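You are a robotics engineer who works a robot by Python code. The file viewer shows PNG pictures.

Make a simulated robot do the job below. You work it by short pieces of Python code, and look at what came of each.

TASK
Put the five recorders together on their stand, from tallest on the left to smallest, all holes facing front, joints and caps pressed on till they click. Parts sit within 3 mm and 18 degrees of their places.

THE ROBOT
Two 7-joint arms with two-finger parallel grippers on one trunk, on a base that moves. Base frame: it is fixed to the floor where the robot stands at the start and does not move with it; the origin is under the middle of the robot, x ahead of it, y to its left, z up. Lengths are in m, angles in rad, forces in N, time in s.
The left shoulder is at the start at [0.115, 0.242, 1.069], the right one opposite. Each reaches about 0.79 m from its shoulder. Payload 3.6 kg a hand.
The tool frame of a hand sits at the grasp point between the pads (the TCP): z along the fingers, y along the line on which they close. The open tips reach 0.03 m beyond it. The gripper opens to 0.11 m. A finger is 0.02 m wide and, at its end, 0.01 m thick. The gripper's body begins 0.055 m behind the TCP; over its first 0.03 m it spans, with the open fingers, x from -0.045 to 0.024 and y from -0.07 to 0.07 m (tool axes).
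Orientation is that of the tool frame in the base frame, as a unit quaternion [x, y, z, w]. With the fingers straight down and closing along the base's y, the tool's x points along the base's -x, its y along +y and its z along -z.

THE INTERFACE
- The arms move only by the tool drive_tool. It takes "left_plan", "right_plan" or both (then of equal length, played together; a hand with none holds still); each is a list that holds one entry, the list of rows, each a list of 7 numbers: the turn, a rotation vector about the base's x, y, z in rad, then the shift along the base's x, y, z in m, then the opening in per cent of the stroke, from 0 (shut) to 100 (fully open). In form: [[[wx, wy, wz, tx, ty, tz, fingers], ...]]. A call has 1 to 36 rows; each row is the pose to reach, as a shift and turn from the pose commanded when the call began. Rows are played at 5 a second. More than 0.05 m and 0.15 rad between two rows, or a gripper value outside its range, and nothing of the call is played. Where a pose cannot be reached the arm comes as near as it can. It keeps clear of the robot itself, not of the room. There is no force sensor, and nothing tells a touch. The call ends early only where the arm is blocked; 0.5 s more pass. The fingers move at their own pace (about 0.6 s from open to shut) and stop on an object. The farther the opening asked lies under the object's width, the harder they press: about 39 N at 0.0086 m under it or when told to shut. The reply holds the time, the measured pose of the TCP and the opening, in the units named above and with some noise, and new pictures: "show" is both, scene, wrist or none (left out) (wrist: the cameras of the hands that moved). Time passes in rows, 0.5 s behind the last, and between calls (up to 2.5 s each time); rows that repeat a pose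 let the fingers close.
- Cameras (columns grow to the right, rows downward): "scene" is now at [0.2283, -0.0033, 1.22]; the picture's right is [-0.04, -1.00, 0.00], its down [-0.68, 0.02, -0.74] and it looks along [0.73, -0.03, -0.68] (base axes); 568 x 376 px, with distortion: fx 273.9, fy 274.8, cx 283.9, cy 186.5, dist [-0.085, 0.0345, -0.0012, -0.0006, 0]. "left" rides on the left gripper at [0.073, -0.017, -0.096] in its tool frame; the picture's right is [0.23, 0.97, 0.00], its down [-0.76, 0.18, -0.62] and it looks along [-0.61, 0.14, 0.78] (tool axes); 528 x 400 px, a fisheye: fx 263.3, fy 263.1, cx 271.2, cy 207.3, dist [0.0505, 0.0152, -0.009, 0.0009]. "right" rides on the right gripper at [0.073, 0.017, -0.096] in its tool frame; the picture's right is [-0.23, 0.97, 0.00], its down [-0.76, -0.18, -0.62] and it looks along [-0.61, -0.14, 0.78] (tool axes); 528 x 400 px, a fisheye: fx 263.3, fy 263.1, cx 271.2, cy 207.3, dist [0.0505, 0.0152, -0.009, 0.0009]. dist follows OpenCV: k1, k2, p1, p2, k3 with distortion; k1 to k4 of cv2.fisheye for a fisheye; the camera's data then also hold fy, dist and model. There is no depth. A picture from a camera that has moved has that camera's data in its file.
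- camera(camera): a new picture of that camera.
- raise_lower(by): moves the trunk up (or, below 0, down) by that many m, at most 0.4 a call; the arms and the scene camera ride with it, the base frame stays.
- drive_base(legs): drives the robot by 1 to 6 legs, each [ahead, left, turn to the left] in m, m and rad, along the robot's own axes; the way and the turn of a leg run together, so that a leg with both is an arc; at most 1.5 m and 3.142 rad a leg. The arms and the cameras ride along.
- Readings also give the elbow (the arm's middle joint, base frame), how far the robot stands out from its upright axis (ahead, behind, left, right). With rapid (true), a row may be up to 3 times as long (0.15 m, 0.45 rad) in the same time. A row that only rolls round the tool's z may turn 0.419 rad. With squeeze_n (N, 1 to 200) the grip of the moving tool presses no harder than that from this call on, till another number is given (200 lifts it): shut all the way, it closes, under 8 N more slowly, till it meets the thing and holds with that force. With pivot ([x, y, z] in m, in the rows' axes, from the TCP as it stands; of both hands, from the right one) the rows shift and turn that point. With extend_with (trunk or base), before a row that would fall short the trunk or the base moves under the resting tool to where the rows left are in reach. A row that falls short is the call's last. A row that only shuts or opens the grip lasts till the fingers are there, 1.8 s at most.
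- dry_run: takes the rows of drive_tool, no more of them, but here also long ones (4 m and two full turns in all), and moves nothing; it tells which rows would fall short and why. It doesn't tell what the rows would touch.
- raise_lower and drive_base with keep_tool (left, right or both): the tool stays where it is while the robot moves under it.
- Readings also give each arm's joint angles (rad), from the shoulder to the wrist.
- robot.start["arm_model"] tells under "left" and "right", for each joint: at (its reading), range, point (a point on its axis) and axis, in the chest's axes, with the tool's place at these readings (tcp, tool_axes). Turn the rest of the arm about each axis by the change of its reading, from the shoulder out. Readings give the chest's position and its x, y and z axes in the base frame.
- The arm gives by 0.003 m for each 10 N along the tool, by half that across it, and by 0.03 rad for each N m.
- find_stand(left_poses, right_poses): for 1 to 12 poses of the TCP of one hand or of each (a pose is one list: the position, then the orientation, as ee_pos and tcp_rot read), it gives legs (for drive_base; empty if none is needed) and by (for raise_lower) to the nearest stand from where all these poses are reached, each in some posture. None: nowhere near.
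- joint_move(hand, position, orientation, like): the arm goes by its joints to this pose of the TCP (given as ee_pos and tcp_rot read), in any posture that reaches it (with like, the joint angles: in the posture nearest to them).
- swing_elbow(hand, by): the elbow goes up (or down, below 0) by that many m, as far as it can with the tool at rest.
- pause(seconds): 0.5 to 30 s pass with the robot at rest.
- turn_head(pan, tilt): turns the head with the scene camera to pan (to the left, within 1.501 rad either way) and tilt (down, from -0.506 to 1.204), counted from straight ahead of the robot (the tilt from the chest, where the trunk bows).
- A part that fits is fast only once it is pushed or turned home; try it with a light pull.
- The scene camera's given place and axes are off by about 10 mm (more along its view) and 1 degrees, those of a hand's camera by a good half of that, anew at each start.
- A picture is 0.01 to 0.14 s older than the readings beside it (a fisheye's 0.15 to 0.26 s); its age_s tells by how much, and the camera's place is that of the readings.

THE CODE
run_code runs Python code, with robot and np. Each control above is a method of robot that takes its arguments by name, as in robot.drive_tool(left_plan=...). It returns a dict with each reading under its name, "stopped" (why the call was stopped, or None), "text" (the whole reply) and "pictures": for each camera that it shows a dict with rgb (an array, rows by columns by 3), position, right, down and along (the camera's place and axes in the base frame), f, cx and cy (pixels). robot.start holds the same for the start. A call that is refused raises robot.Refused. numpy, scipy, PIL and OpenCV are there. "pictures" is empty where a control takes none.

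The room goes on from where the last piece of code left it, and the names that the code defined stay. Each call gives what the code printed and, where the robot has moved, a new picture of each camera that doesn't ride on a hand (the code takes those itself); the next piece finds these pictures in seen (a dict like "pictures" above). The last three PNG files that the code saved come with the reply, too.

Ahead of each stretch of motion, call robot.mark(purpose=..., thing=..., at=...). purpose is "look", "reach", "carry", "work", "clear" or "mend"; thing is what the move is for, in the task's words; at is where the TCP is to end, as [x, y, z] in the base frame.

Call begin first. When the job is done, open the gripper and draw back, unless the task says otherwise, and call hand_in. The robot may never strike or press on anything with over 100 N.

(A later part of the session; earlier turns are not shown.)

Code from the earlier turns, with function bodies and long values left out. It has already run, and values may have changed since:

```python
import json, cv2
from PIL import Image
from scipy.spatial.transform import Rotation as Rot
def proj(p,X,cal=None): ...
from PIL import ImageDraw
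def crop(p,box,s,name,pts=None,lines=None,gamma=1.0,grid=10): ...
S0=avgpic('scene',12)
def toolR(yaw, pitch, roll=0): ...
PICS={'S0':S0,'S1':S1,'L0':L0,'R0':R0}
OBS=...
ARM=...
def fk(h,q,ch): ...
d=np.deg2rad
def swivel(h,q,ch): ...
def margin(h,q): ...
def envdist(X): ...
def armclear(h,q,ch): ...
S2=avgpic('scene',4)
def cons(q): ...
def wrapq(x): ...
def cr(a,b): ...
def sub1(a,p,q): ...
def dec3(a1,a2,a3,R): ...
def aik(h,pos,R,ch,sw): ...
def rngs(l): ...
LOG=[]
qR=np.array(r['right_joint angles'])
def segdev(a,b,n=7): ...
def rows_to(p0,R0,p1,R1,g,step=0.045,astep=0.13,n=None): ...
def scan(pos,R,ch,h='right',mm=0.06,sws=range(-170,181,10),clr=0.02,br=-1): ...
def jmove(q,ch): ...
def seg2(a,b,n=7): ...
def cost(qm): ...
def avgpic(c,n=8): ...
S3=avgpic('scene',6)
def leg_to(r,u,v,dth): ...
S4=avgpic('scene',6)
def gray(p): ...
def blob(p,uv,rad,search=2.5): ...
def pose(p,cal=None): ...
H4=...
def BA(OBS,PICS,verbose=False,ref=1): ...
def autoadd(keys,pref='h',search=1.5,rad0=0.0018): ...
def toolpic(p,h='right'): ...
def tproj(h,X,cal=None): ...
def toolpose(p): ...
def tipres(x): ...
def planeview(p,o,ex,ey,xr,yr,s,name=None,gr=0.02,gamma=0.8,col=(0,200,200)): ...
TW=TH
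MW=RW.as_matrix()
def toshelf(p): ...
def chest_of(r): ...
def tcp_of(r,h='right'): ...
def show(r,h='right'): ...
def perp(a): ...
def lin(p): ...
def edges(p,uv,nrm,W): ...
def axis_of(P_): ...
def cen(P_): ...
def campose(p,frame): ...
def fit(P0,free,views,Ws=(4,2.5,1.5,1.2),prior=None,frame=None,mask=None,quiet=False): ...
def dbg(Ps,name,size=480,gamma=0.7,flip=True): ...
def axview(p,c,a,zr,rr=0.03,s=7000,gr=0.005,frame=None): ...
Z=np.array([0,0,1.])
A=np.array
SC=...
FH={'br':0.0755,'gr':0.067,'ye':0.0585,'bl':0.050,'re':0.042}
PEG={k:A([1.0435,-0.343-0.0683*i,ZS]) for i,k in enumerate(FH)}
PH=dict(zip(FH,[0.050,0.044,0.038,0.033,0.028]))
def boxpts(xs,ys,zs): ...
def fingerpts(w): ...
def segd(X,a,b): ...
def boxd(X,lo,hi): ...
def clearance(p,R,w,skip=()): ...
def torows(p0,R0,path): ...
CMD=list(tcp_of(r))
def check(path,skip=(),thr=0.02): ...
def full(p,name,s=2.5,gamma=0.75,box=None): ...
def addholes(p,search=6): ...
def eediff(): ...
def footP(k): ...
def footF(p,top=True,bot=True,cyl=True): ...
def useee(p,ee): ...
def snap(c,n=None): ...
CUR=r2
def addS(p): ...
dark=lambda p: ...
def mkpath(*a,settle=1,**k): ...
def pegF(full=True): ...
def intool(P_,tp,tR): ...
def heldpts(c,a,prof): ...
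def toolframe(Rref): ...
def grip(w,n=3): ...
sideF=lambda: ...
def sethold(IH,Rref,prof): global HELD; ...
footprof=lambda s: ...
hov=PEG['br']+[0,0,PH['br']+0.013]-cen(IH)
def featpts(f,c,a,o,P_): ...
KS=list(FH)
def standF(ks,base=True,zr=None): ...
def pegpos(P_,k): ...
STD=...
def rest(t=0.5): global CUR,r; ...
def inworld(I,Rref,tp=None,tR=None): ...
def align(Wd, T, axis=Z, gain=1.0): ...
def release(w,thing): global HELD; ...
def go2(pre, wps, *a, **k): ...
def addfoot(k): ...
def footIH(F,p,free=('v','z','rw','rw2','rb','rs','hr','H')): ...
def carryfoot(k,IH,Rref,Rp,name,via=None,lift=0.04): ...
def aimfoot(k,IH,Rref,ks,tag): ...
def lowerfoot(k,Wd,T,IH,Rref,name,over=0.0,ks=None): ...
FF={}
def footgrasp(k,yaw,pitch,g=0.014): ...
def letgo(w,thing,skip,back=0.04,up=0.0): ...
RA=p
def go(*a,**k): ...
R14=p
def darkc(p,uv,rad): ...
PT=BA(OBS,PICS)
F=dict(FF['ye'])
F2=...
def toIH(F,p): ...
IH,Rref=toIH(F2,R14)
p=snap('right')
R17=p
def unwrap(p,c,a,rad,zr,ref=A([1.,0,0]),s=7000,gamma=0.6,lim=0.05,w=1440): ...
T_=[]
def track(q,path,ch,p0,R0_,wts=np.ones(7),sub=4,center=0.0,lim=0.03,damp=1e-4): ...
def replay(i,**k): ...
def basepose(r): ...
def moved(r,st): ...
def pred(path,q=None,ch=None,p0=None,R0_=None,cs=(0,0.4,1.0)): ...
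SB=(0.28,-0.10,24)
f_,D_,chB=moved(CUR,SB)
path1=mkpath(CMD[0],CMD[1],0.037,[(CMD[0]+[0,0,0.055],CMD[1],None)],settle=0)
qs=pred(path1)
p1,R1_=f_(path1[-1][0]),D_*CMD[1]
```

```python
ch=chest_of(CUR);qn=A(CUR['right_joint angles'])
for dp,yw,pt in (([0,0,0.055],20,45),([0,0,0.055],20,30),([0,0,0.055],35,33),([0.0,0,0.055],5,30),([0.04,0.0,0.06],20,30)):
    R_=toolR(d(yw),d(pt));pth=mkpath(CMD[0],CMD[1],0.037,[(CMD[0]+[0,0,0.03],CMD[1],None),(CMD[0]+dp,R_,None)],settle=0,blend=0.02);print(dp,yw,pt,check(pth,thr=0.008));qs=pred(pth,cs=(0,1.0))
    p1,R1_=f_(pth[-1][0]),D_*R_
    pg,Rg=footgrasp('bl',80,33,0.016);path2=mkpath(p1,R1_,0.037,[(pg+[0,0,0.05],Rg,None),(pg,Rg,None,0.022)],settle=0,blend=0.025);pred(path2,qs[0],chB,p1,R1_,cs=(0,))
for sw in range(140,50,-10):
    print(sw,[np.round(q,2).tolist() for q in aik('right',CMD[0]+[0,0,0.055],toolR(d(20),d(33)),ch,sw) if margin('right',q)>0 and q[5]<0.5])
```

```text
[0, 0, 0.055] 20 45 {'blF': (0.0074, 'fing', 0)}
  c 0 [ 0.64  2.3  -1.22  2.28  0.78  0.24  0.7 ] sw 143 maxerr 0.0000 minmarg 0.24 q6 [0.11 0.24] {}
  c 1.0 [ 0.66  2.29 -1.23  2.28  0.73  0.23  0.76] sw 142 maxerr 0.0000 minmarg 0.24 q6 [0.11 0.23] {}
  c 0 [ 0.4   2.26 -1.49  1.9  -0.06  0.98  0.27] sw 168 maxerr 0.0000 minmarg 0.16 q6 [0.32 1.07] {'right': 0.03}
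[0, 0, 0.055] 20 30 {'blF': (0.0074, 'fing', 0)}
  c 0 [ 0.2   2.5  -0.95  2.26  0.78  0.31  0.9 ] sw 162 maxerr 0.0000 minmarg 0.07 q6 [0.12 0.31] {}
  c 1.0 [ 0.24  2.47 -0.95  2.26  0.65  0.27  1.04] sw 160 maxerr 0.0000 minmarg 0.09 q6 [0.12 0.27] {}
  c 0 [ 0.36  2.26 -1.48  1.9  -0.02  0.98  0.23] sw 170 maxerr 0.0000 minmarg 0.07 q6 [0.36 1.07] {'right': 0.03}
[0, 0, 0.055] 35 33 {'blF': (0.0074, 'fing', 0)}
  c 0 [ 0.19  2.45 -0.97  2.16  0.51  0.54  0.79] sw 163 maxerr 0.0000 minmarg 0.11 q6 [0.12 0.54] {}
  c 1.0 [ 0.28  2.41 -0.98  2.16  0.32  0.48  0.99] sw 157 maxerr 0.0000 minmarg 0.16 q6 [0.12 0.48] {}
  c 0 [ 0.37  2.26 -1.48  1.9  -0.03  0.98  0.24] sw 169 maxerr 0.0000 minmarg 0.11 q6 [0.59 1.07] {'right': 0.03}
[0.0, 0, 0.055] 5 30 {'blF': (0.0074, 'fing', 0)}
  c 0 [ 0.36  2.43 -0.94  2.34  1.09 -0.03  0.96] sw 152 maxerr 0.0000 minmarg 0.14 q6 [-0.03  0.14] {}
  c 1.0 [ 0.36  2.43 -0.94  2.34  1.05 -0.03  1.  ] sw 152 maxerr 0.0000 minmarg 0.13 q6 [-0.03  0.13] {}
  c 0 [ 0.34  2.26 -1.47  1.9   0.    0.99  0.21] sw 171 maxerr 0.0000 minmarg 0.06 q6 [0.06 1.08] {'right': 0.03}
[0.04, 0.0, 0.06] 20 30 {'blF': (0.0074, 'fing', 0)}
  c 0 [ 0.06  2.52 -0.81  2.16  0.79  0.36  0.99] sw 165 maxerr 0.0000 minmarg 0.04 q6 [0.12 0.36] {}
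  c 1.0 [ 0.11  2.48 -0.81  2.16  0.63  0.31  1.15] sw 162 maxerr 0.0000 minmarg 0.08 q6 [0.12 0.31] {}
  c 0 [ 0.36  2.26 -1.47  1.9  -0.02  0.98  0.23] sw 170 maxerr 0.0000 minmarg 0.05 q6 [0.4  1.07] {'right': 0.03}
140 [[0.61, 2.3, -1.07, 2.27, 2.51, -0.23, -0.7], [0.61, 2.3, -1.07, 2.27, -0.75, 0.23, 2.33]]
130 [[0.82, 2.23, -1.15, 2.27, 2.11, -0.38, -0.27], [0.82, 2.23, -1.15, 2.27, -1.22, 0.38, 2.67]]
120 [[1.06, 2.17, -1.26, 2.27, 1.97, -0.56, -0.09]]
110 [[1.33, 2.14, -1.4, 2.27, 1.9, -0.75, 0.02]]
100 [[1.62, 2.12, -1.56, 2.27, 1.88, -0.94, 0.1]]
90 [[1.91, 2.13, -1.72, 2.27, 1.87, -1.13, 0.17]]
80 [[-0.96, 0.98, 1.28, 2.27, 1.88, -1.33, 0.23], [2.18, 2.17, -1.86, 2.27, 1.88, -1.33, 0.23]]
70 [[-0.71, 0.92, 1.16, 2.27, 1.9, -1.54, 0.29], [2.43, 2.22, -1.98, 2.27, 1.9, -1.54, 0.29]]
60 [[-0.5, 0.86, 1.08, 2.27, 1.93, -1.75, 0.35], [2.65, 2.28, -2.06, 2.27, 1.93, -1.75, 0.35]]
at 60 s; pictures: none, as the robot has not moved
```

```python
p=R17;k=p['name'];OBS['hbr5'][0].pop(k,None)
for n,(x,y),rad in (('hbr5',(191,568),7),('hbr4',(263,519),7),('hgr2',(783,418),5)):
    c=darkc(p,(528-x/2,400-y/2),rad);print(n,A(c)-proj(p,PT[n])[0]);OBS[n][0][k]=c
for i,(x,y),rad in ((3,(822,443),6),(4,(867,474),8),(5,(934,521),9)):
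    OBS['hgr%d'%i]=({k:darkc(p,(528-x/2,400-y/2),rad),'S4':tuple(blob(S4,H4['gr'][i],1.2,1.2)[0])},None)
PT=BA(OBS,PICS)
F=dict(FF['bl'],rw=0.008,rw2=0.0078,rs=0.0107,rb=0.0138)
F2=fit(F,['u','v','z','rw','rw2','rb','rs','hr'],[(p,sideF())]+[(q,dark(q)[:2]) for q in (S4,S3,S0,S2)],prior={'z':(0.7882,0.0004)});dbg(F2,'a.png',500)
IH,Rref=toIH(F2,p);print(cen(IH))
Rp=toolR(d(-42),d(45));hov=PEG['bl']+[0,0,PH['bl']+0.010]-(Rp*Rref.inv()).apply(cen(IH));zp=Rp.as_matrix()[:,2];back=-zp*[1,1,0]/np.linalg.norm(zp[:2])
for via in ([],[(A([0.80,-0.50,0.905]),toolR(d(10),d(45)),None)],[(A([0.82,-0.49,0.905]),toolR(d(5),d(50)),None)],[(A([0.76,-0.50,0.905]),toolR(d(10),d(55)),None)]):
    pth=mkpath(CMD[0],CMD[1],0.02,[(CMD[0]+[0,0,0.05],CMD[1],None)]+via+[(hov+0.06*back+[0,0,0.012],Rp,None),(hov,Rp,None)],settle=0);print(len(pth));pred(pth)
```

```text
hbr5 [-0.2398  1.4055]
hbr4 [-1.288   1.0783]
hgr2 [0.9241 1.3716]
Traceback (most recent call last):
  File "code66", line 6, in <module>
    OBS['hgr%d'%i]=({k:darkc(p,(528-x/2,400-y/2),rad),'S4':tuple(blob(S4,H4['gr'][i],1.2,1.2)[0])},None)
                                                                 ~~~~~~~~~~~~~~~~~~~~~~~~~~~~^^^
TypeError: 'NoneType' object is not subscriptable
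at 60 s; pictures: none, as the robot has not moved
```

```python
for i,(x,y),rad in ((3,(822,443),6),(4,(867,474),8),(5,(934,521),9)):
    b=blob(S4,H4['gr'][i],1.2,1.2);OBS['hgr%d'%i]=({k:darkc(p,(528-x/2,400-y/2),rad),'S4':tuple(b[0]) if b else H4['gr'][i]},None)
import io,contextlib
def qBA():
    global PT
    f=io.StringIO()
    with contextlib.redirect_stdout(f): PT=BA(OBS,PICS)
    L=f.getvalue().split('\n');last=[k for k in PICS if k[0]=='R' and any(k in o[0] for o in OBS.values())][-1];print('\n'.join(l for l in L if l.startswith('right') or l.startswith('  '+last+' ')))
qBA()
F=dict(FF['bl'],rw=0.008,rw2=0.0078,rs=0.0107,rb=0.0138)
F2=fit(F,['u','v','z','rw','rw2','rb','rs','hr'],[(p,sideF())]+[(q,dark(q)[:2]) for q in (S4,S3,S0,S2)],prior={'z':(0.7882,0.0004)});dbg(F2,'a.png',500)
IH,Rref=toIH(F2,p);print(cen(IH))
Rp=toolR(d(-42),d(45));hov=PEG['bl']+[0,0,PH['bl']+0.010]-(Rp*Rref.inv()).apply(cen(IH));zp=Rp.as_matrix()[:,2];back=-zp*[1,1,0]/np.linalg.norm(zp[:2])
for via in ([],[(A([0.80,-0.50,0.905]),toolR(d(10),d(45)),None)],[(A([0.82,-0.49,0.905]),toolR(d(5),d(50)),None)],[(A([0.76,-0.50,0.905]),toolR(d(10),d(55)),None)]):
    pth=mkpath(CMD[0],CMD[1],0.02,[(CMD[0]+[0,0,0.05],CMD[1],None)]+via+[(hov+0.06*back+[0,0,0.012],Rp,None),(hov,Rp,None)],settle=0);print(len(pth));pred(pth)
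```

```text
right [-0.0043 -0.001   0.0127 -0.0005  0.0014 -0.002 ] sd [0.0004 0.0003 0.0004 0.0022 0.0023 0.0016]
  R17 6 rms 0.12 [-0.3  0.3 -0.2 -0.1  0.   0.1] []
u=0.6906(0.3) v=-0.5035(0.1) z=0.7879(0.2) rw=0.0082(0.1) rw2=0.0078(0.1) rb=0.0140(0.1) rs=0.0108(0.1) hr=0.0016(0.2) [('R17', 48, 58, 0.17), ('S4', 18, 18, 0.28), ('S3', 18, 18, 0.18), ('S0', 18, 18, 0.23), ('S2', 18, 18, 0.26)]
[ 0.0103  0.0002 -0.0524]
13
  c 0 [ 1.38  0.8  -0.84  1.04  0.91 -1.5   1.39] sw 62 maxerr 0.0000 minmarg 0.24 q6 [-1.73  0.17] {'right': 0.034}
  c 0.4 [ 1.31  0.74 -0.64  1.04  0.8  -1.54  1.33] sw 52 maxerr 0.0000 minmarg 0.24 q6 [-1.76  0.17] {'right': 0.034}
  c 1.0 [ 1.26  0.68 -0.47  1.04  0.71 -1.57  1.26] sw 43 maxerr 0.0000 minmarg 0.24 q6 [-1.8   0.17] {'right': 0.034}
15
  c 0 [-0.95  2.44  0.54  1.04  1.61 -0.86  1.64] sw 137 maxerr 0.0000 minmarg 0.13 q6 [-0.96  0.18] {'right': 0.04}
  c 0.4 [ 1.26  0.68 -0.48  1.04  0.71 -1.57  1.26] sw 44 maxerr 0.0000 minmarg 0.25 q6 [-1.83  0.18] {'right': 0.039}
  c 1.0 [ 1.24  0.65 -0.4   1.04  0.66 -1.58  1.23] sw 40 maxerr 0.0000 minmarg 0.25 q6 [-1.83  0.17] {'right': 0.036}
15
  c 0 [ 1.37  0.79 -0.81  1.04  0.89 -1.51  1.38] sw 60 maxerr 0.0000 minmarg 0.25 q6 [-1.73  0.17] {'right': 0.032}
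  c 0.4 [ 1.3   0.73 -0.61  1.04  0.79 -1.55  1.32] sw 51 maxerr 0.0000 minmarg 0.25 q6 [-1.77  0.17] {'right': 0.032}
  c 1.0 [ 1.25  0.66 -0.45  1.04  0.69 -1.58  1.25] sw 42 maxerr 0.0000 minmarg 0.25 q6 [-1.8   0.17] {'right': 0.032}
14
  c 0 [ 1.57  0.87 -1.24  1.04  1.08 -1.39  1.49] sw 79 maxerr 0.0000 minmarg 0.25 q6 [-1.58  0.18] {'right': 0.032}
  c 0.4 [ 1.37  0.79 -0.8   1.04  0.89 -1.51  1.38] sw 60 maxerr 0.0000 minmarg 0.25 q6 [-1.68  0.17] {'right': 0.032}
  c 1.0 [ 1.27  0.69 -0.51  1.04  0.73 -1.57  1.28] sw 45 maxerr 0.0000 minmarg 0.25 q6 [-1.76  0.17] {'right': 0.032}
at 60 s; pictures: a.png
```

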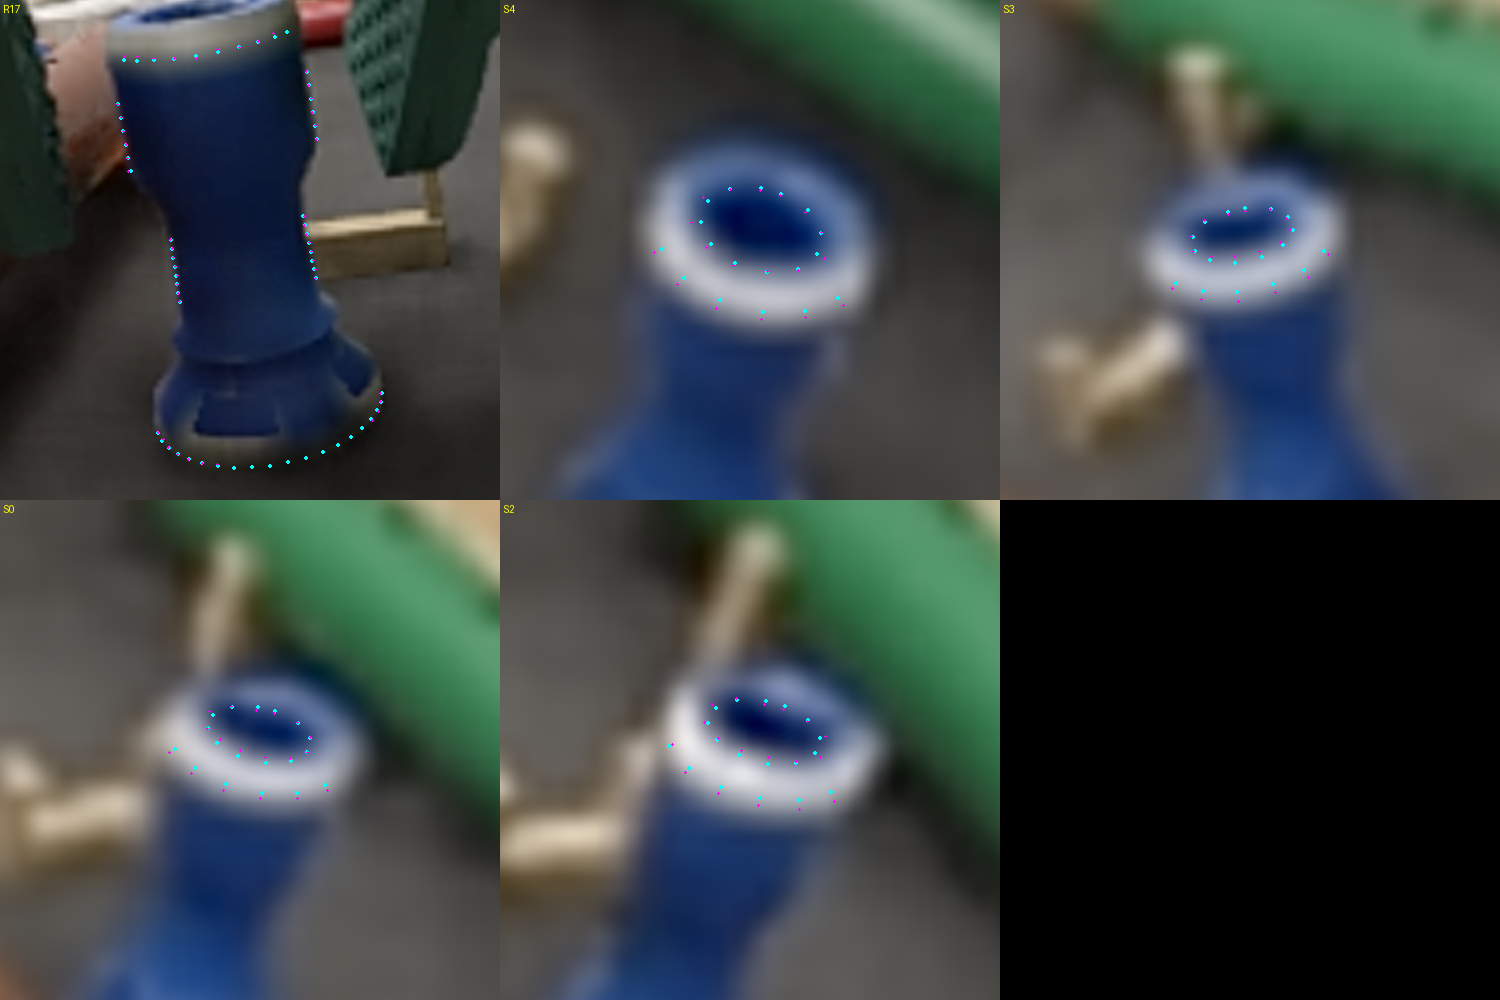

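```python
go([],'reach','foot of the blue recorder',extra=grip(0.012,1),skip=('blF',))
carryfoot('bl',IH,Rref,Rp,'blue',lift=0.05)
Wd,T,p=aimfoot('bl',IH,Rref,KS[3:],'')
```

```text
1 rows; clear {'brB': (0.0191, 'fing', 0)}
err mm [ 1.6 -0.7  1.4] mrad [ 2.   1.3 -0.9]
t 60.3 stopped None tcp [ 0.6816 -0.5076  0.8404] w 0.0218 q [ 0.85  2.1  -1.42  2.22  0.81  0.1   0.6 ] sw 136 elb [ 0.364 -0.575  1.197] chest [ 0.37  -0.05   1.086] {'table': 0.055, 'right': 0.077}
13 rows; clear {'tray': (0.0131, 'held', 0), 'brB': (0.0198, 'fing', 0), 'blP': (0.0101, 'held', 11)}
err mm [ 0.8 -0.2  1.1] mrad [1.4 0.6 3.8]
t 63.4 stopped None tcp [ 1.0342 -0.5399  0.899 ] w 0.0218 q [ 1.39  0.8  -0.85  1.03  0.91 -1.49  1.39] sw 62 elb [ 0.646 -0.475  1.001] chest [ 0.369 -0.048  1.086] {'back': 0.055}
t 63.9 moved [ 0.1 -0.5  0.1] [0.2 2.  1.6]
u=1.0410(0.3) v=-0.4808(0.4) z=0.8027(0.3) [('R18', 37, 37, 0.22)]
v=-0.0006(0.0) z=-0.0528(0.1) [('R18', 49, 58, 0.15)]
in hand [ 0.     -0.0008 -0.0004]
peg [ 1.0415 -0.5487  0.8027] foot [ 1.0414 -0.5478  0.8463] 0.0029307270139673526 9.716124450318304e-05
at 64 s; pictures: scene, a.png, b.png
```

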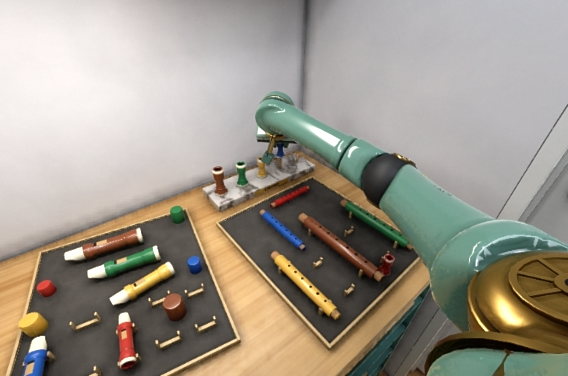

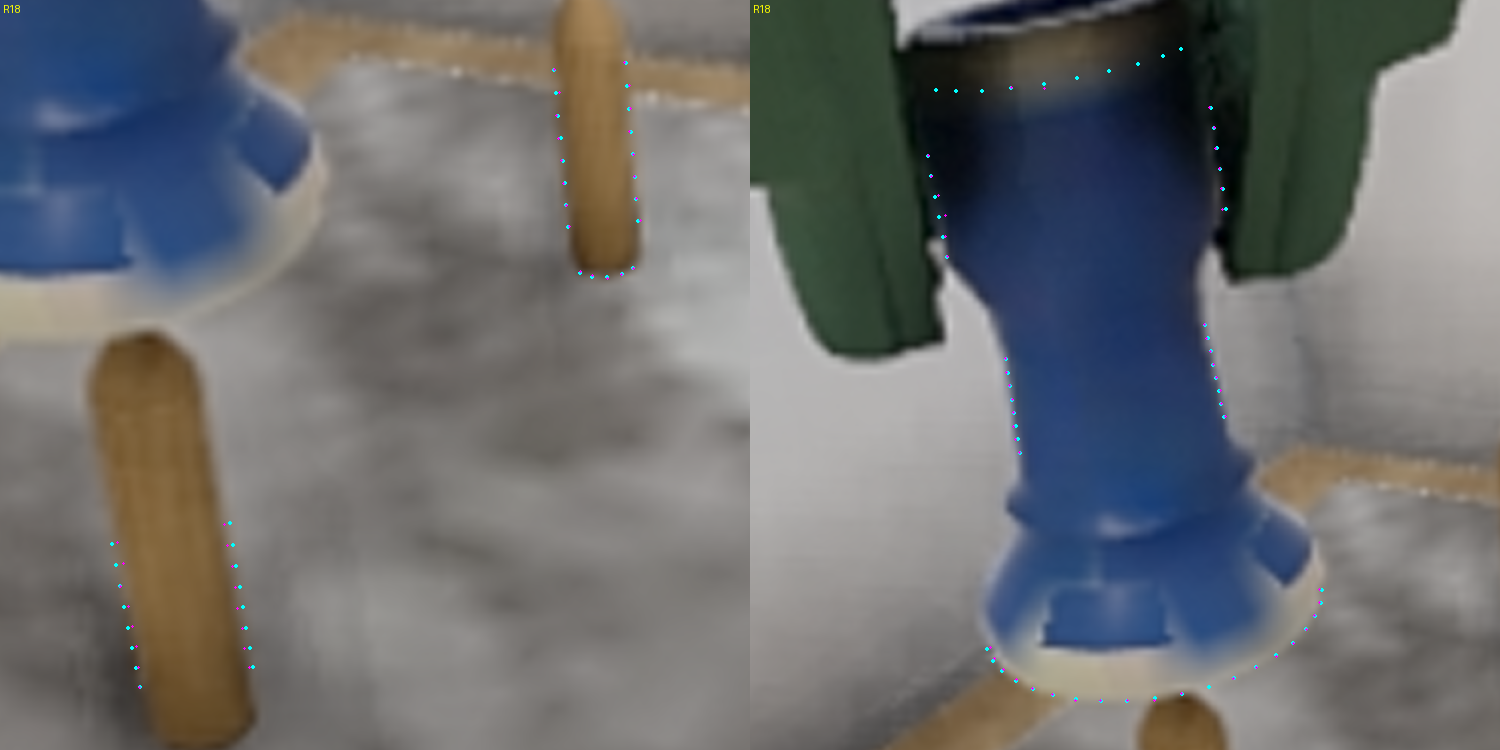

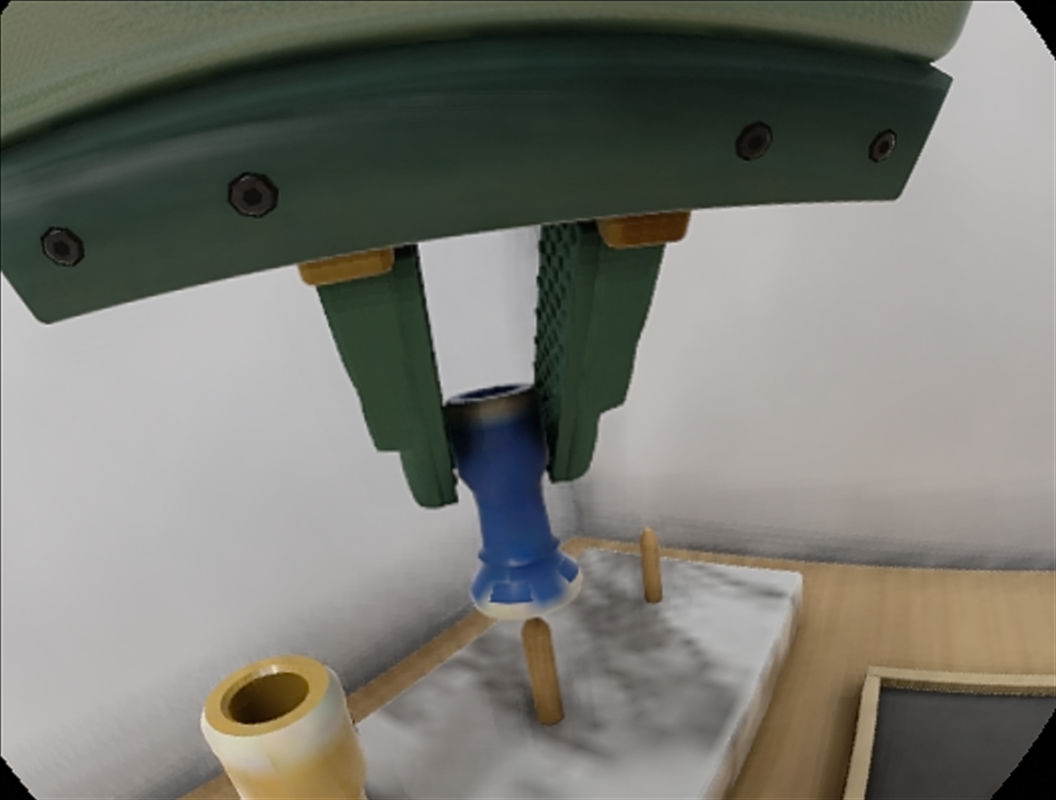

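```python
STD.update(rbl=0.00385,rre=0.0033,rgr=0.0048)
S_=fit(STD,['u','v','z','rbl','rre'],[(p,standF(KS[3:],True,{'bl':(0.003,0.026)}))],Ws=(4,2,1.2));T=pegpos(S_,'bl');print(T,cen(Wd))
p=lowerfoot('bl',Wd,T,IH,Rref,'blue',-0.0005,None)
```

```text
u=1.0407(0.2) v=-0.4804(0.3) z=0.8028(0.3) rbl=0.0038(0.1) rre=0.0033(0.1) [('R18', 42, 42, 0.12)]
[ 1.0412 -0.5483  0.8028] [ 1.0414 -0.5478  0.8463]
corr [-0.0004 -0.0005 -0.0435]
5 rows; clear {'yeF': (0.017, 'fing', 4)}
err mm [ 1.  -0.1  2.5] mrad [-1.6 -0.   5.5]
t 65.3 stopped None tcp [ 1.034  -0.5402  0.8574] w 0.0215 q [ 1.32  0.78 -0.87  1.    0.85 -1.38  1.4 ] sw 64 elb [ 0.643 -0.473  0.983] chest [ 0.369 -0.048  1.087] {'table': 0.072, 'back': 0.056}
t 65.8 moved [ 0.4 -0.3 -0.4] [-1.6  0.9 -0.7]
u=0.0135(0.4) v=-0.0004(0.1) z=-0.0524(0.3) tu=-0.1078(13.3) tv=0.0057(5.1) [('R19', 48, 58, 0.29)]
in hand [ 0.0032 -0.0006 -0.    ] foot [ 1.0444 -0.5501  0.8046] -0.07834999032594603 0.08083010136220345
at 66 s; pictures: scene, b.png
```

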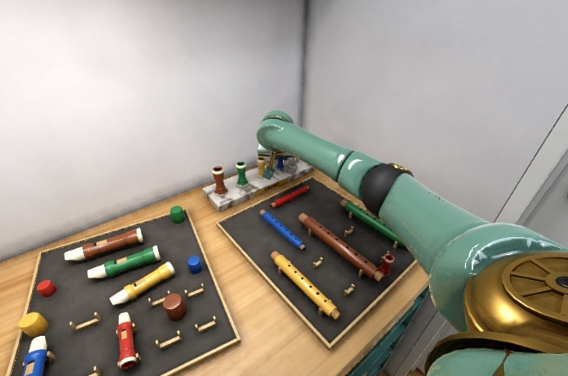

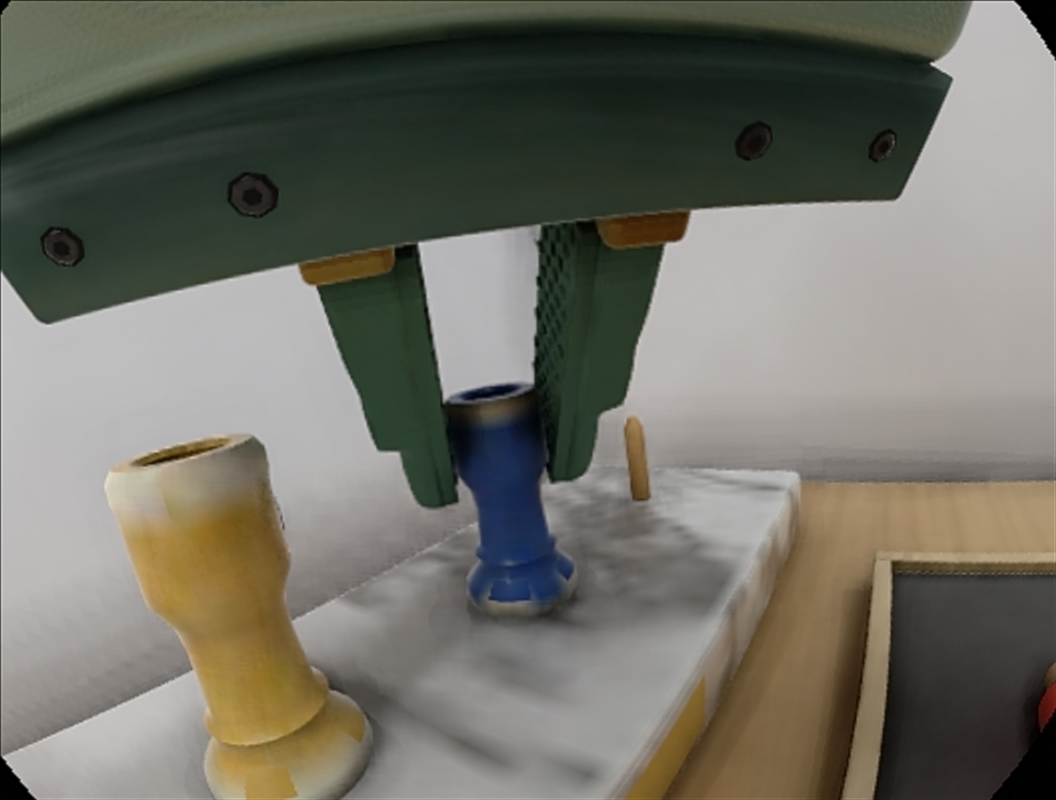

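```python
FT={'br':0.0745,'gr':0.0655,'ye':0.0565,'bl':0.0495,'re':0.0415}
def addfoot(k):
    s=FH[k]/0.0755;rr={'br':0.015,'gr':0.0137,'ye':0.012,'bl':0.011,'re':0.0095}[k];SC[k+'F']=(PEG[k]+[0,0,0.01*s],PEG[k]+[0,0,FT[k]-rr*0.45],rr);SC.pop(k+'P',None)
for k in KS[:4]: addfoot(k)
def peggrasp(k,yaw,pitch,g=0.016,c=None):
    R=toolR(d(yaw),d(pitch));return (PEG[k] if c is None else c)+[0,0,FT[k]-0.0135*FH[k]/0.0755]-g*R.as_matrix()[:,2],R
pg,Rg=peggrasp('bl',2,45)
pre=release(0.038,'');zt_=CMD[1].as_matrix()[:,2]
go2(pre,[(CMD[0]-0.02*zt_+[0,0,0.018],CMD[1],None),(pg-0.03*Rg.as_matrix()[:,2]+[0,0,0.022],Rg,None)],'clear','foot of the blue recorder',skip=('blF',),settle=0,blend=0.015)
rest();RB1=snap('right');full(RB1,'b.png',2)
def leg_to(r,u,v,dth):
    x,y,h=basepose(r);D=A([u-x,v-y]);c,s=np.cos(h),np.sin(h);Db=A([c*D[0]+s*D[1],-s*D[0]+c*D[1]]);t=dth-h
    V=A([[np.sin(t),-(1-np.cos(t))],[1-np.cos(t),np.sin(t)]])/t if abs(t)>1e-6 else np.eye(2)
    return [float(a) for a in np.linalg.solve(V,Db)]+[float(t)]
leg=leg_to(CUR,0.277,-0.10,d(24));print(leg,basepose(CUR))
```

```text
10 rows; clear {'yeF': (0.0108, 'fing', 0)}
err mm [ 1.1 -0.6  0.8] mrad [-0.9  3.4  4. ]
t 68.4 stopped None tcp [ 1.0098 -0.5482  0.8979] w 0.0383 q [ 1.24  1.06 -0.77  1.15  1.5  -1.08  0.29] sw 68 elb [ 0.587 -0.537  1.006] chest [ 0.37  -0.049  1.086] {'right': 0.068}
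t 68.9 moved [-0.8 -0.2 -0.3] [ 0.1  0.8 -0.3]
[-0.011719932392754135, -0.03956786529607532, 0.3275327273845347] (np.float64(0.27834943876535145), np.float64(-0.058939290282576884), 0.09134629309410441)
at 69 s; pictures: scene, b.png
```

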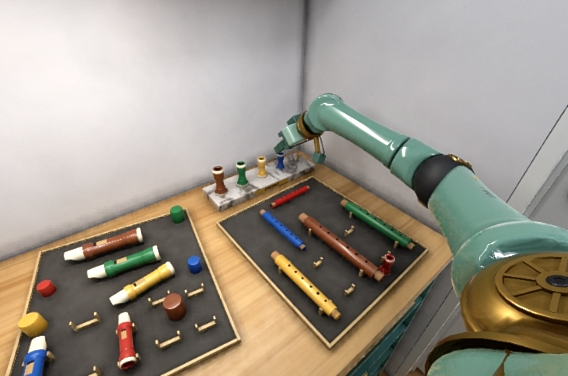

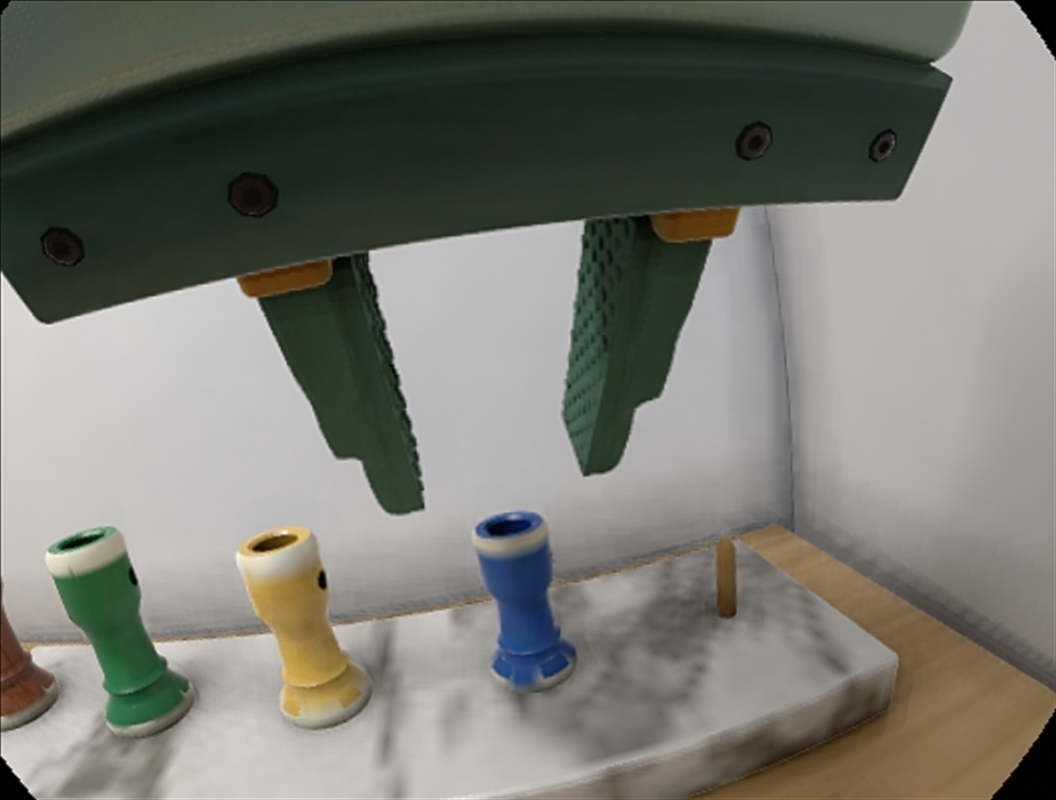

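```python
FM={'br':dict(s=1.0,H=0.0724,ri=0.0085,rs=0.0143,hr=0.0056,rb=0.0185,rw=0.0108,rw2=0.0103,rt=0.0124),
    'gr':dict(s=0.887,H=0.0635,ri=0.0078,rs=0.0130,hr=0.005,rb=0.0166,rw=0.0098,rw2=0.0094,rt=0.011),
    'ye':dict(s=0.775,H=0.055,ri=0.0068,rs=0.0119,hr=0.004,rb=0.0154,rw=0.0094,rw2=0.0088,rt=0.0105),
    'bl':dict(s=0.662,H=0.048,ri=0.0062,rs=0.0108,hr=0.0025,rb=0.014,rw=0.0082,rw2=0.0078,rt=0.0095),
    'ree':0}
def standing(k,p,free=('u','v','z'),top=True,c=None,**kw):
    c=PEG[k] if c is None else c;P0=dict(FM[k],u=c[0],v=c[1],z=c[2]+0.0015,tu=0.,tv=0.)
    F=sideF()[1:]+([('circ','H','ri',-170,170,20)] if top else [])
    return fit(P0,list(free),[(p,F)],Ws=(5,3,1.5,1.2),**kw)
p=RB1;Fs={k:standing(k,p,('u','v','z','H')) for k in ('gr','ye','bl')}
Image.fromarray(np.vstack([unwrap(p,cen(F),Z,F['rs'],(F['H']-0.024*F['s'],F['H']),s=12000) for k,F in Fs.items()]+[unwrap(R17,cen(FF['re']),Z,0.0092,(0.022,0.041),s=12000)])).save('a.png')
dbg(list(Fs.values()),'b.png',530)
```

```text
u=1.0410(0.5) v=-0.4132(0.5) z=0.8028(0.4) H=0.0650(0.3) [('R20', 67, 68, 0.1)]
u=1.0475(0.5) v=-0.4783(0.2) z=0.7984(0.5) H=0.0591(0.3) [('R20', 67, 68, 0.13)]
u=1.0461(0.7) v=-0.5488(0.1) z=0.8005(0.6) H=0.0506(0.3) [('R20', 66, 68, 0.23)]
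at 69 s; pictures: a.png, b.png
```

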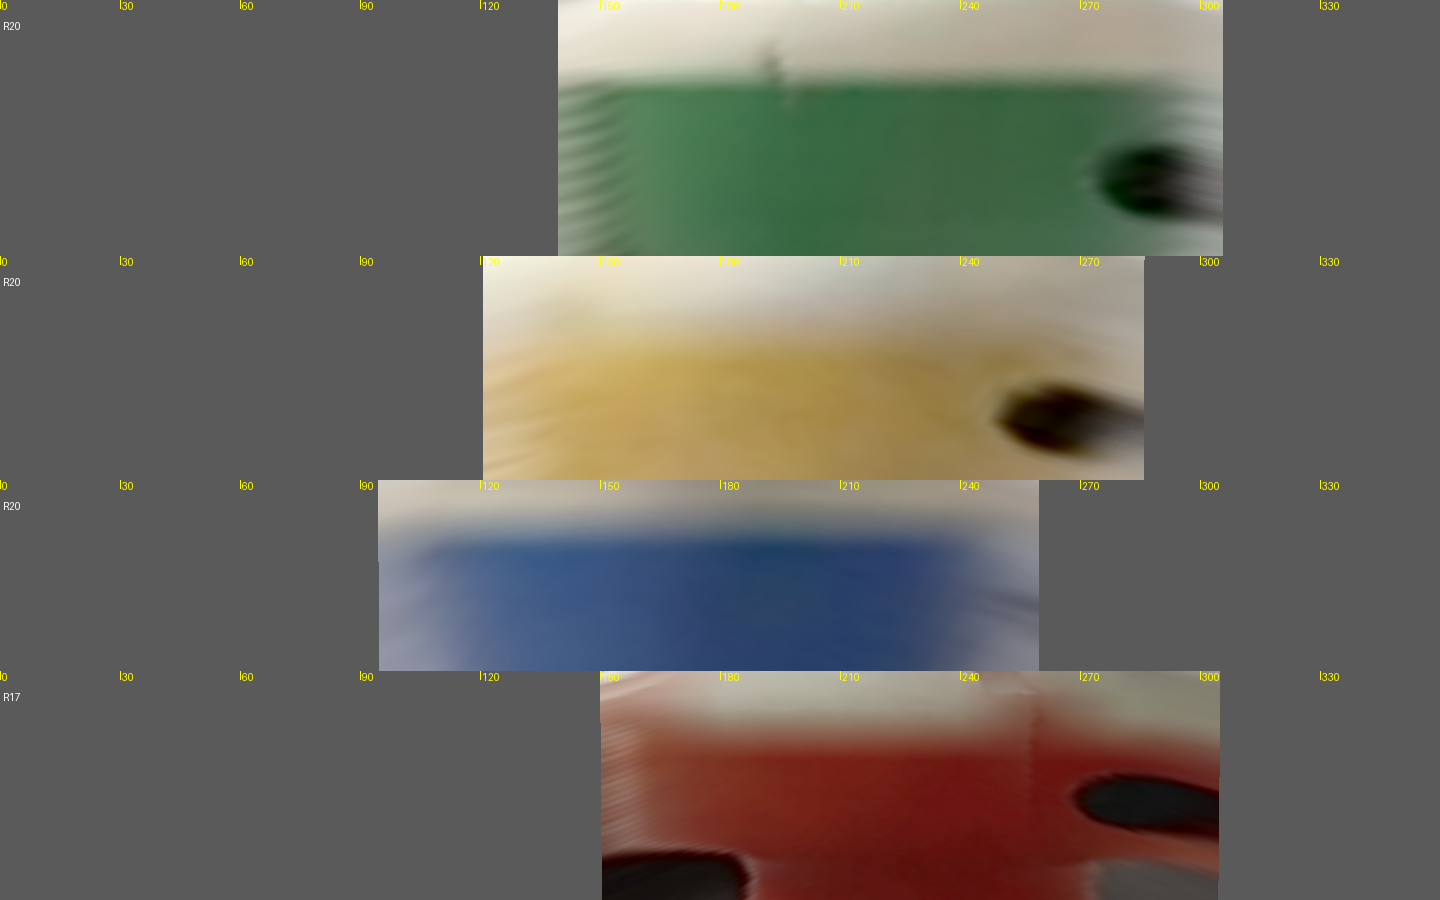

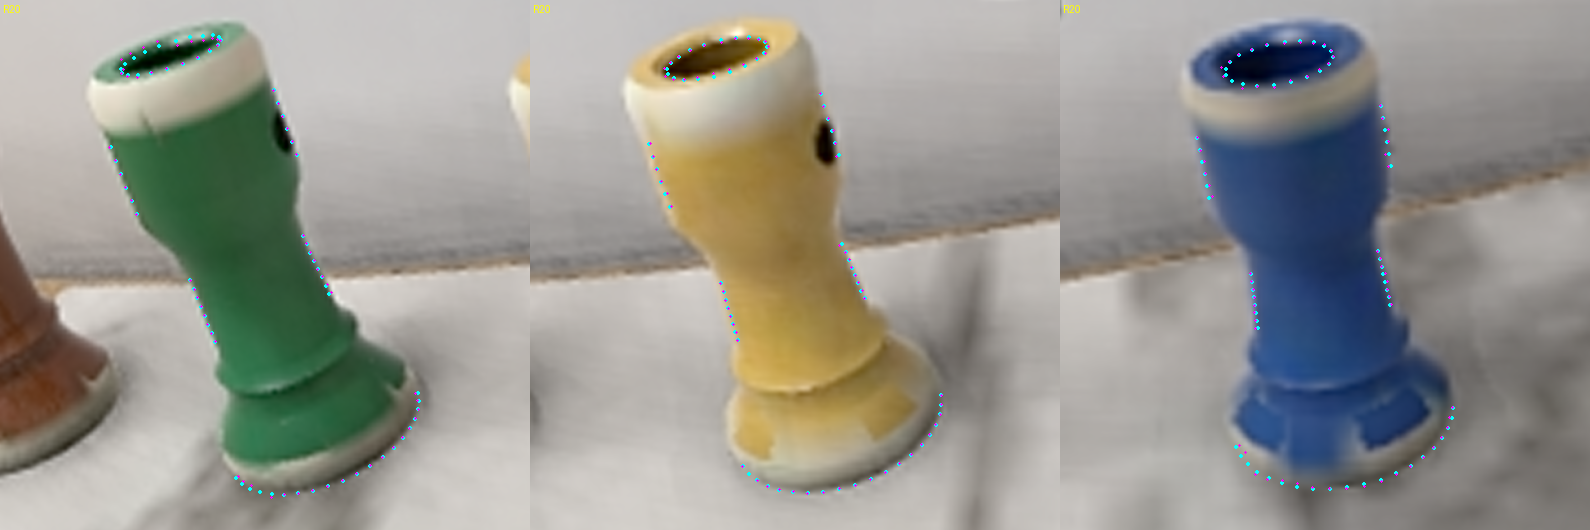

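```python
robot.mark(purpose='mend',thing='feet whose holes face sideways: stand nearer to turn them',at=CUR['right_ee_pos'])
r=CUR=robot.drive_base(legs=[leg],keep_tool='right');print(r['text']);show(r);show(r,'left');print(basepose(r),np.rad2deg(basepose(r)[2]))
rest();GRPNOW=2;CMD=list(tcp_of(CUR))
RB2=snap('right');full(RB2,'b.png',2)
def ref(p,ks=('gr','ye','bl')):
    return {k:cen(fit(Fs[k],['u','v','z'],[(p,sideF()[1:]+[('circ','H','ri',-170,170,20)])],Ws=(6,4,2,1.2),quiet=True))-cen(Fs[k]) for k in ks}
print(ref(RB2))
```

```text
time_s: 72.4
left_ee_pos: [0.6202, 0.527, 1.1008]
left_tcp_rot: [-0.346, 0.938, 0.0, 0.001]
left_width: 0.1102
left_joint angles: [2.26, 0.483, -1.599, 1.159, 2.765, -2.395, 1.621]
left_elbow: [0.3463, 0.5034, 1.1972]
right_ee_pos: [1.1227, -0.2394, 0.8976]
right_tcp_rot: [-0.151, 0.912, 0.061, 0.377]
right_width: 0.0383
right_joint angles: [0.852, 1.772, -0.948, 1.461, 1.773, -0.546, 0.339]
right_elbow: [0.7329, -0.3675, 1.1178]
trunk travel left (down, up): [-0.195, 0.568]
robot x, y, heading: [0.2949, -0.0162, 0.707]
stands out: [0.652, 0.324, 0.428, 0.751]
chest position: [0.3642, 0.0435, 1.0806]
chest axes: [[0.7352, 0.6269, -0.2578], [-0.6488, 0.761, 0.0001], [0.1963, 0.1672, 0.9662]]
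head pan, tilt: [-0.752, 0.621]
t 72.4 stopped None tcp [ 1.0103 -0.545   0.8976] w 0.0383 q [ 0.85  1.77 -0.95  1.46  1.77 -0.55  0.34] sw 111 elb [ 0.6   -0.559  1.118] chest [ 0.362 -0.061  1.081] {'right': 0.069}
t 72.4 stopped None tcp [0.7432 0.3316 1.1008] w 0.1102 q [ 2.26  0.48 -1.6   1.16  2.76 -2.4   1.62] sw 93 elb [0.474 0.386 1.197] chest [ 0.362 -0.061  1.081] {'left': 0.066}
(np.float64(0.2784835499278277), np.float64(-0.0983634201296147), 0.4223462930941044) 24.198660087287447
t 72.9 moved [ 0.1 -0.  -0.2] [0. 0. 0.]
{'gr': array([ 0.0003,  0.0017, -0.0005]), 'ye': array([ 0.0002,  0.0016, -0.0004]), 'bl': array([-0.0001,  0.0016, -0.0003])}
at 73 s; pictures: scene, b.png
```

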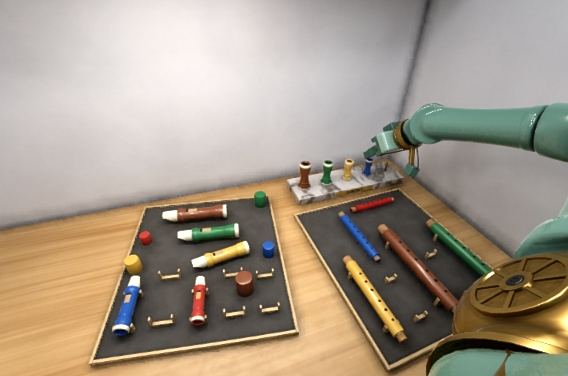

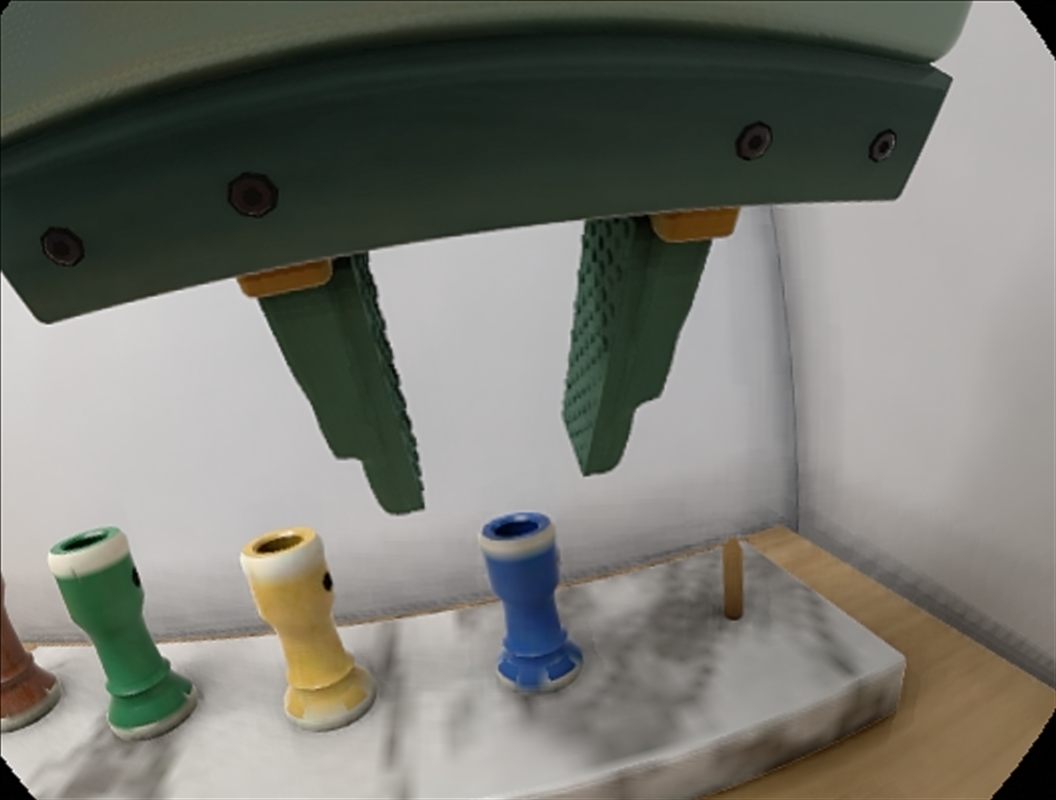

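```python
for i,k in enumerate(KS): PEG[k]=A([1.0418+0.0005*(i-2),-0.3425-0.0679*i+0.0005,0.8025])
for k in KS[:4]: addfoot(k)
SC['reP']=(PEG['re'],PEG['re']+[0,0,0.024],0.0033)
def arc(p0,R0_,c,ang,w,step=0.12):
    n=int(np.ceil(abs(ang)/step))+2;t=np.linspace(0,1,n+1)[1:];s=np.interp(t,np.linspace(0,1,200),np.cumsum(np.minimum(1,np.minimum(np.linspace(0,1,200),np.linspace(1,0,200))*n/2+0.05)));s/=s[-1]
    return [(c+Rot.from_euler('z',ang*x).apply(p0-c),Rot.from_euler('z',ang*x)*R0_,w) for x in s]
WF={'br':0.0296,'gr':0.027,'ye':0.0231,'bl':0.0217,'re':0.018}
PLAN={'bl':(28,-87,38),'ye':(38,-81,40),'gr':(58,-106,40),'br':(55,-106,42)}
def simseq(q,p0,R0_,c=0.3):
    for k,(y0,ang,pt) in PLAN.items():
        pg,Rg=peggrasp(k,y0,pt);w=WF[k]+0.016
        pth=mkpath(p0,R0_,w,[(pg+[0,0,0.042],Rg,None),(pg,Rg,None,0.02)],settle=0,blend=0.02);print(k,'in',len(pth),check(pth,thr=0.007));q=pred(pth,q,None,p0,R0_,cs=(c,))[0]
        a=arc(pg,Rg,PEG[k],d(ang),w);print(k,'turn',len(a),check(a,skip=(k+'F',),thr=0.012));q=pred(a,q,None,pg,Rg,cs=(c,))[0]
        p0,R0_=a[-1][0]+[0,0,0.042],a[-1][1];q=track(q,[(p0,R0_,w)],chest_of(CUR),a[-1][0],R0_)[-1][0]
    return q,p0,R0_
simseq(CUR['right_joint angles'],CMD[0],CMD[1])
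```

```text
bl in 8 {}
  c 0.3 [ 0.89  1.44 -0.7   0.91  2.31 -1.11 -0.52] sw 91 maxerr 0.0000 minmarg 0.55 q6 [-1.17 -0.58] {}
bl turn 15 {}
  c 0.3 [ 0.96  1.16 -0.5   1.2   1.11 -1.79  1.84] sw 69 maxerr 0.0000 minmarg 0.58 q6 [-1.79 -0.8 ] {}
ye in 17 {'yeF': (0.0064, 'fing', 9)}
  c 0.3 [ 0.6   1.36 -0.26  1.08  2.17 -1.21 -0.47] sw 80 maxerr 0.0000 minmarg 0.66 q6 [-1.88 -0.87] {}
ye turn 14 {'grF': (0.0084, 'fing', 13)}
  c 0.3 [ 0.77  1.14 -0.33  1.47  1.08 -1.78  1.74] sw 67 maxerr 0.0000 minmarg 0.72 q6 [-1.78 -0.75] {}
gr in 17 {'grF': (0.0019, 'fing', 7)}
  c 0.3 [ 0.85  1.09 -0.08  1.    2.05 -1.72 -0.52] sw 52 maxerr 0.0000 minmarg 0.77 q6 [-1.87 -1.19] {}
gr turn 18 {'brF': (0.0054, 'fing', 15)}
  c 0.3 [ 0.87  0.88 -0.25  1.5   1.   -2.15  1.93] sw 49 maxerr 0.0000 minmarg 0.71 q6 [-2.15 -1.21] {}
br in 18 {'brF': (0.0002, 'fing', 7)}
  c 0.3 [ 0.75  1.05 -0.05  1.26  1.94 -1.58 -0.31] sw 52 maxerr 0.0000 minmarg 0.59 q6 [-2.27 -1.45] {}
br turn 18 {}
  c 0.3 [ 0.96  0.65 -0.25  1.5   0.88 -2.38  2.07] sw 38 maxerr 0.0000 minmarg 0.48 q6 [-2.38 -1.27] {'table': 0.039}
at 73 s; pictures: none, as the robot has not moved
```

```python
NAME={'br':'brown (tallest)','gr':'green','ye':'yellow','bl':'blue','re':'red (smallest)'}
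def lookfoot(k,name='a.png'):
    rest();p=snap('right');full(p,'b.png',2)
    F=standing(k,p,('u','v','z','rs','rw','rw2','rb'),top=False,prior={'z':(PEG[k][2]+0.0015,0.0007),'rb':(FM[k]['rb'],0.0001),'rw':(FM[k]['rw'],0.0001),'rs':(FM[k]['rs'],0.0001)})
    tp,tR=tcp_of(CUR);print('foot - peg',cen(F)-PEG[k],'in tool',tR.inv().apply(cen(F)+[0,0,F['H']-0.0135*F['s']]-tp))
    Image.fromarray(unwrap(p,cen(F),Z,F['rs'],(F['H']-0.026*F['s'],F['H']+0.002),s=12000)).save(name);dbg(F,'c.png',500)
    return F,p
def toturn(k,h=0.05,pre=None):
    y0,ang,pt=PLAN[k];pg,Rg=peggrasp(k,y0,pt)
    go([(pg+[0,0,h],Rg,WF[k]+0.016),(pg,Rg,None,0.02)],'mend','foot of the %s recorder, to turn its hole to the front'%NAME[k],settle=0,blend=0.015)
    return lookfoot(k)
F,p=toturn('bl',0.04)
```

```text
8 rows; clear {'blF': (0.0079, 'fing', 7)}
err mm [ 0.3 -1.4  0.8] mrad [ 2.7 -0.4 -0.6]
t 74.9 stopped None tcp [ 1.0339 -0.5517  0.8565] w 0.0383 q [ 0.99  1.46 -0.85  0.91  2.35 -1.09 -0.55] sw 94 elb [ 0.652 -0.533  1.048] chest [ 0.362 -0.061  1.081] {'table': 0.086, 'back': 0.064, 'right': 0.029}
t 75.4 moved [-0.1 -0.1  0.3] [0. 0. 0.]
u=1.0428(1.3) v=-0.5475(0.5) z=0.8027(1.0) rs=0.0107(0.1) rw=0.0082(0.1) rw2=0.0077(0.2) rb=0.0129(0.2) [('R22', 47, 48, 0.14)]
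foot - peg [ 0.0005 -0.0018  0.0002] in tool [ 0.0014 -0.0005  0.0181]
at 75 s; pictures: scene, b.png, a.png, c.png
```

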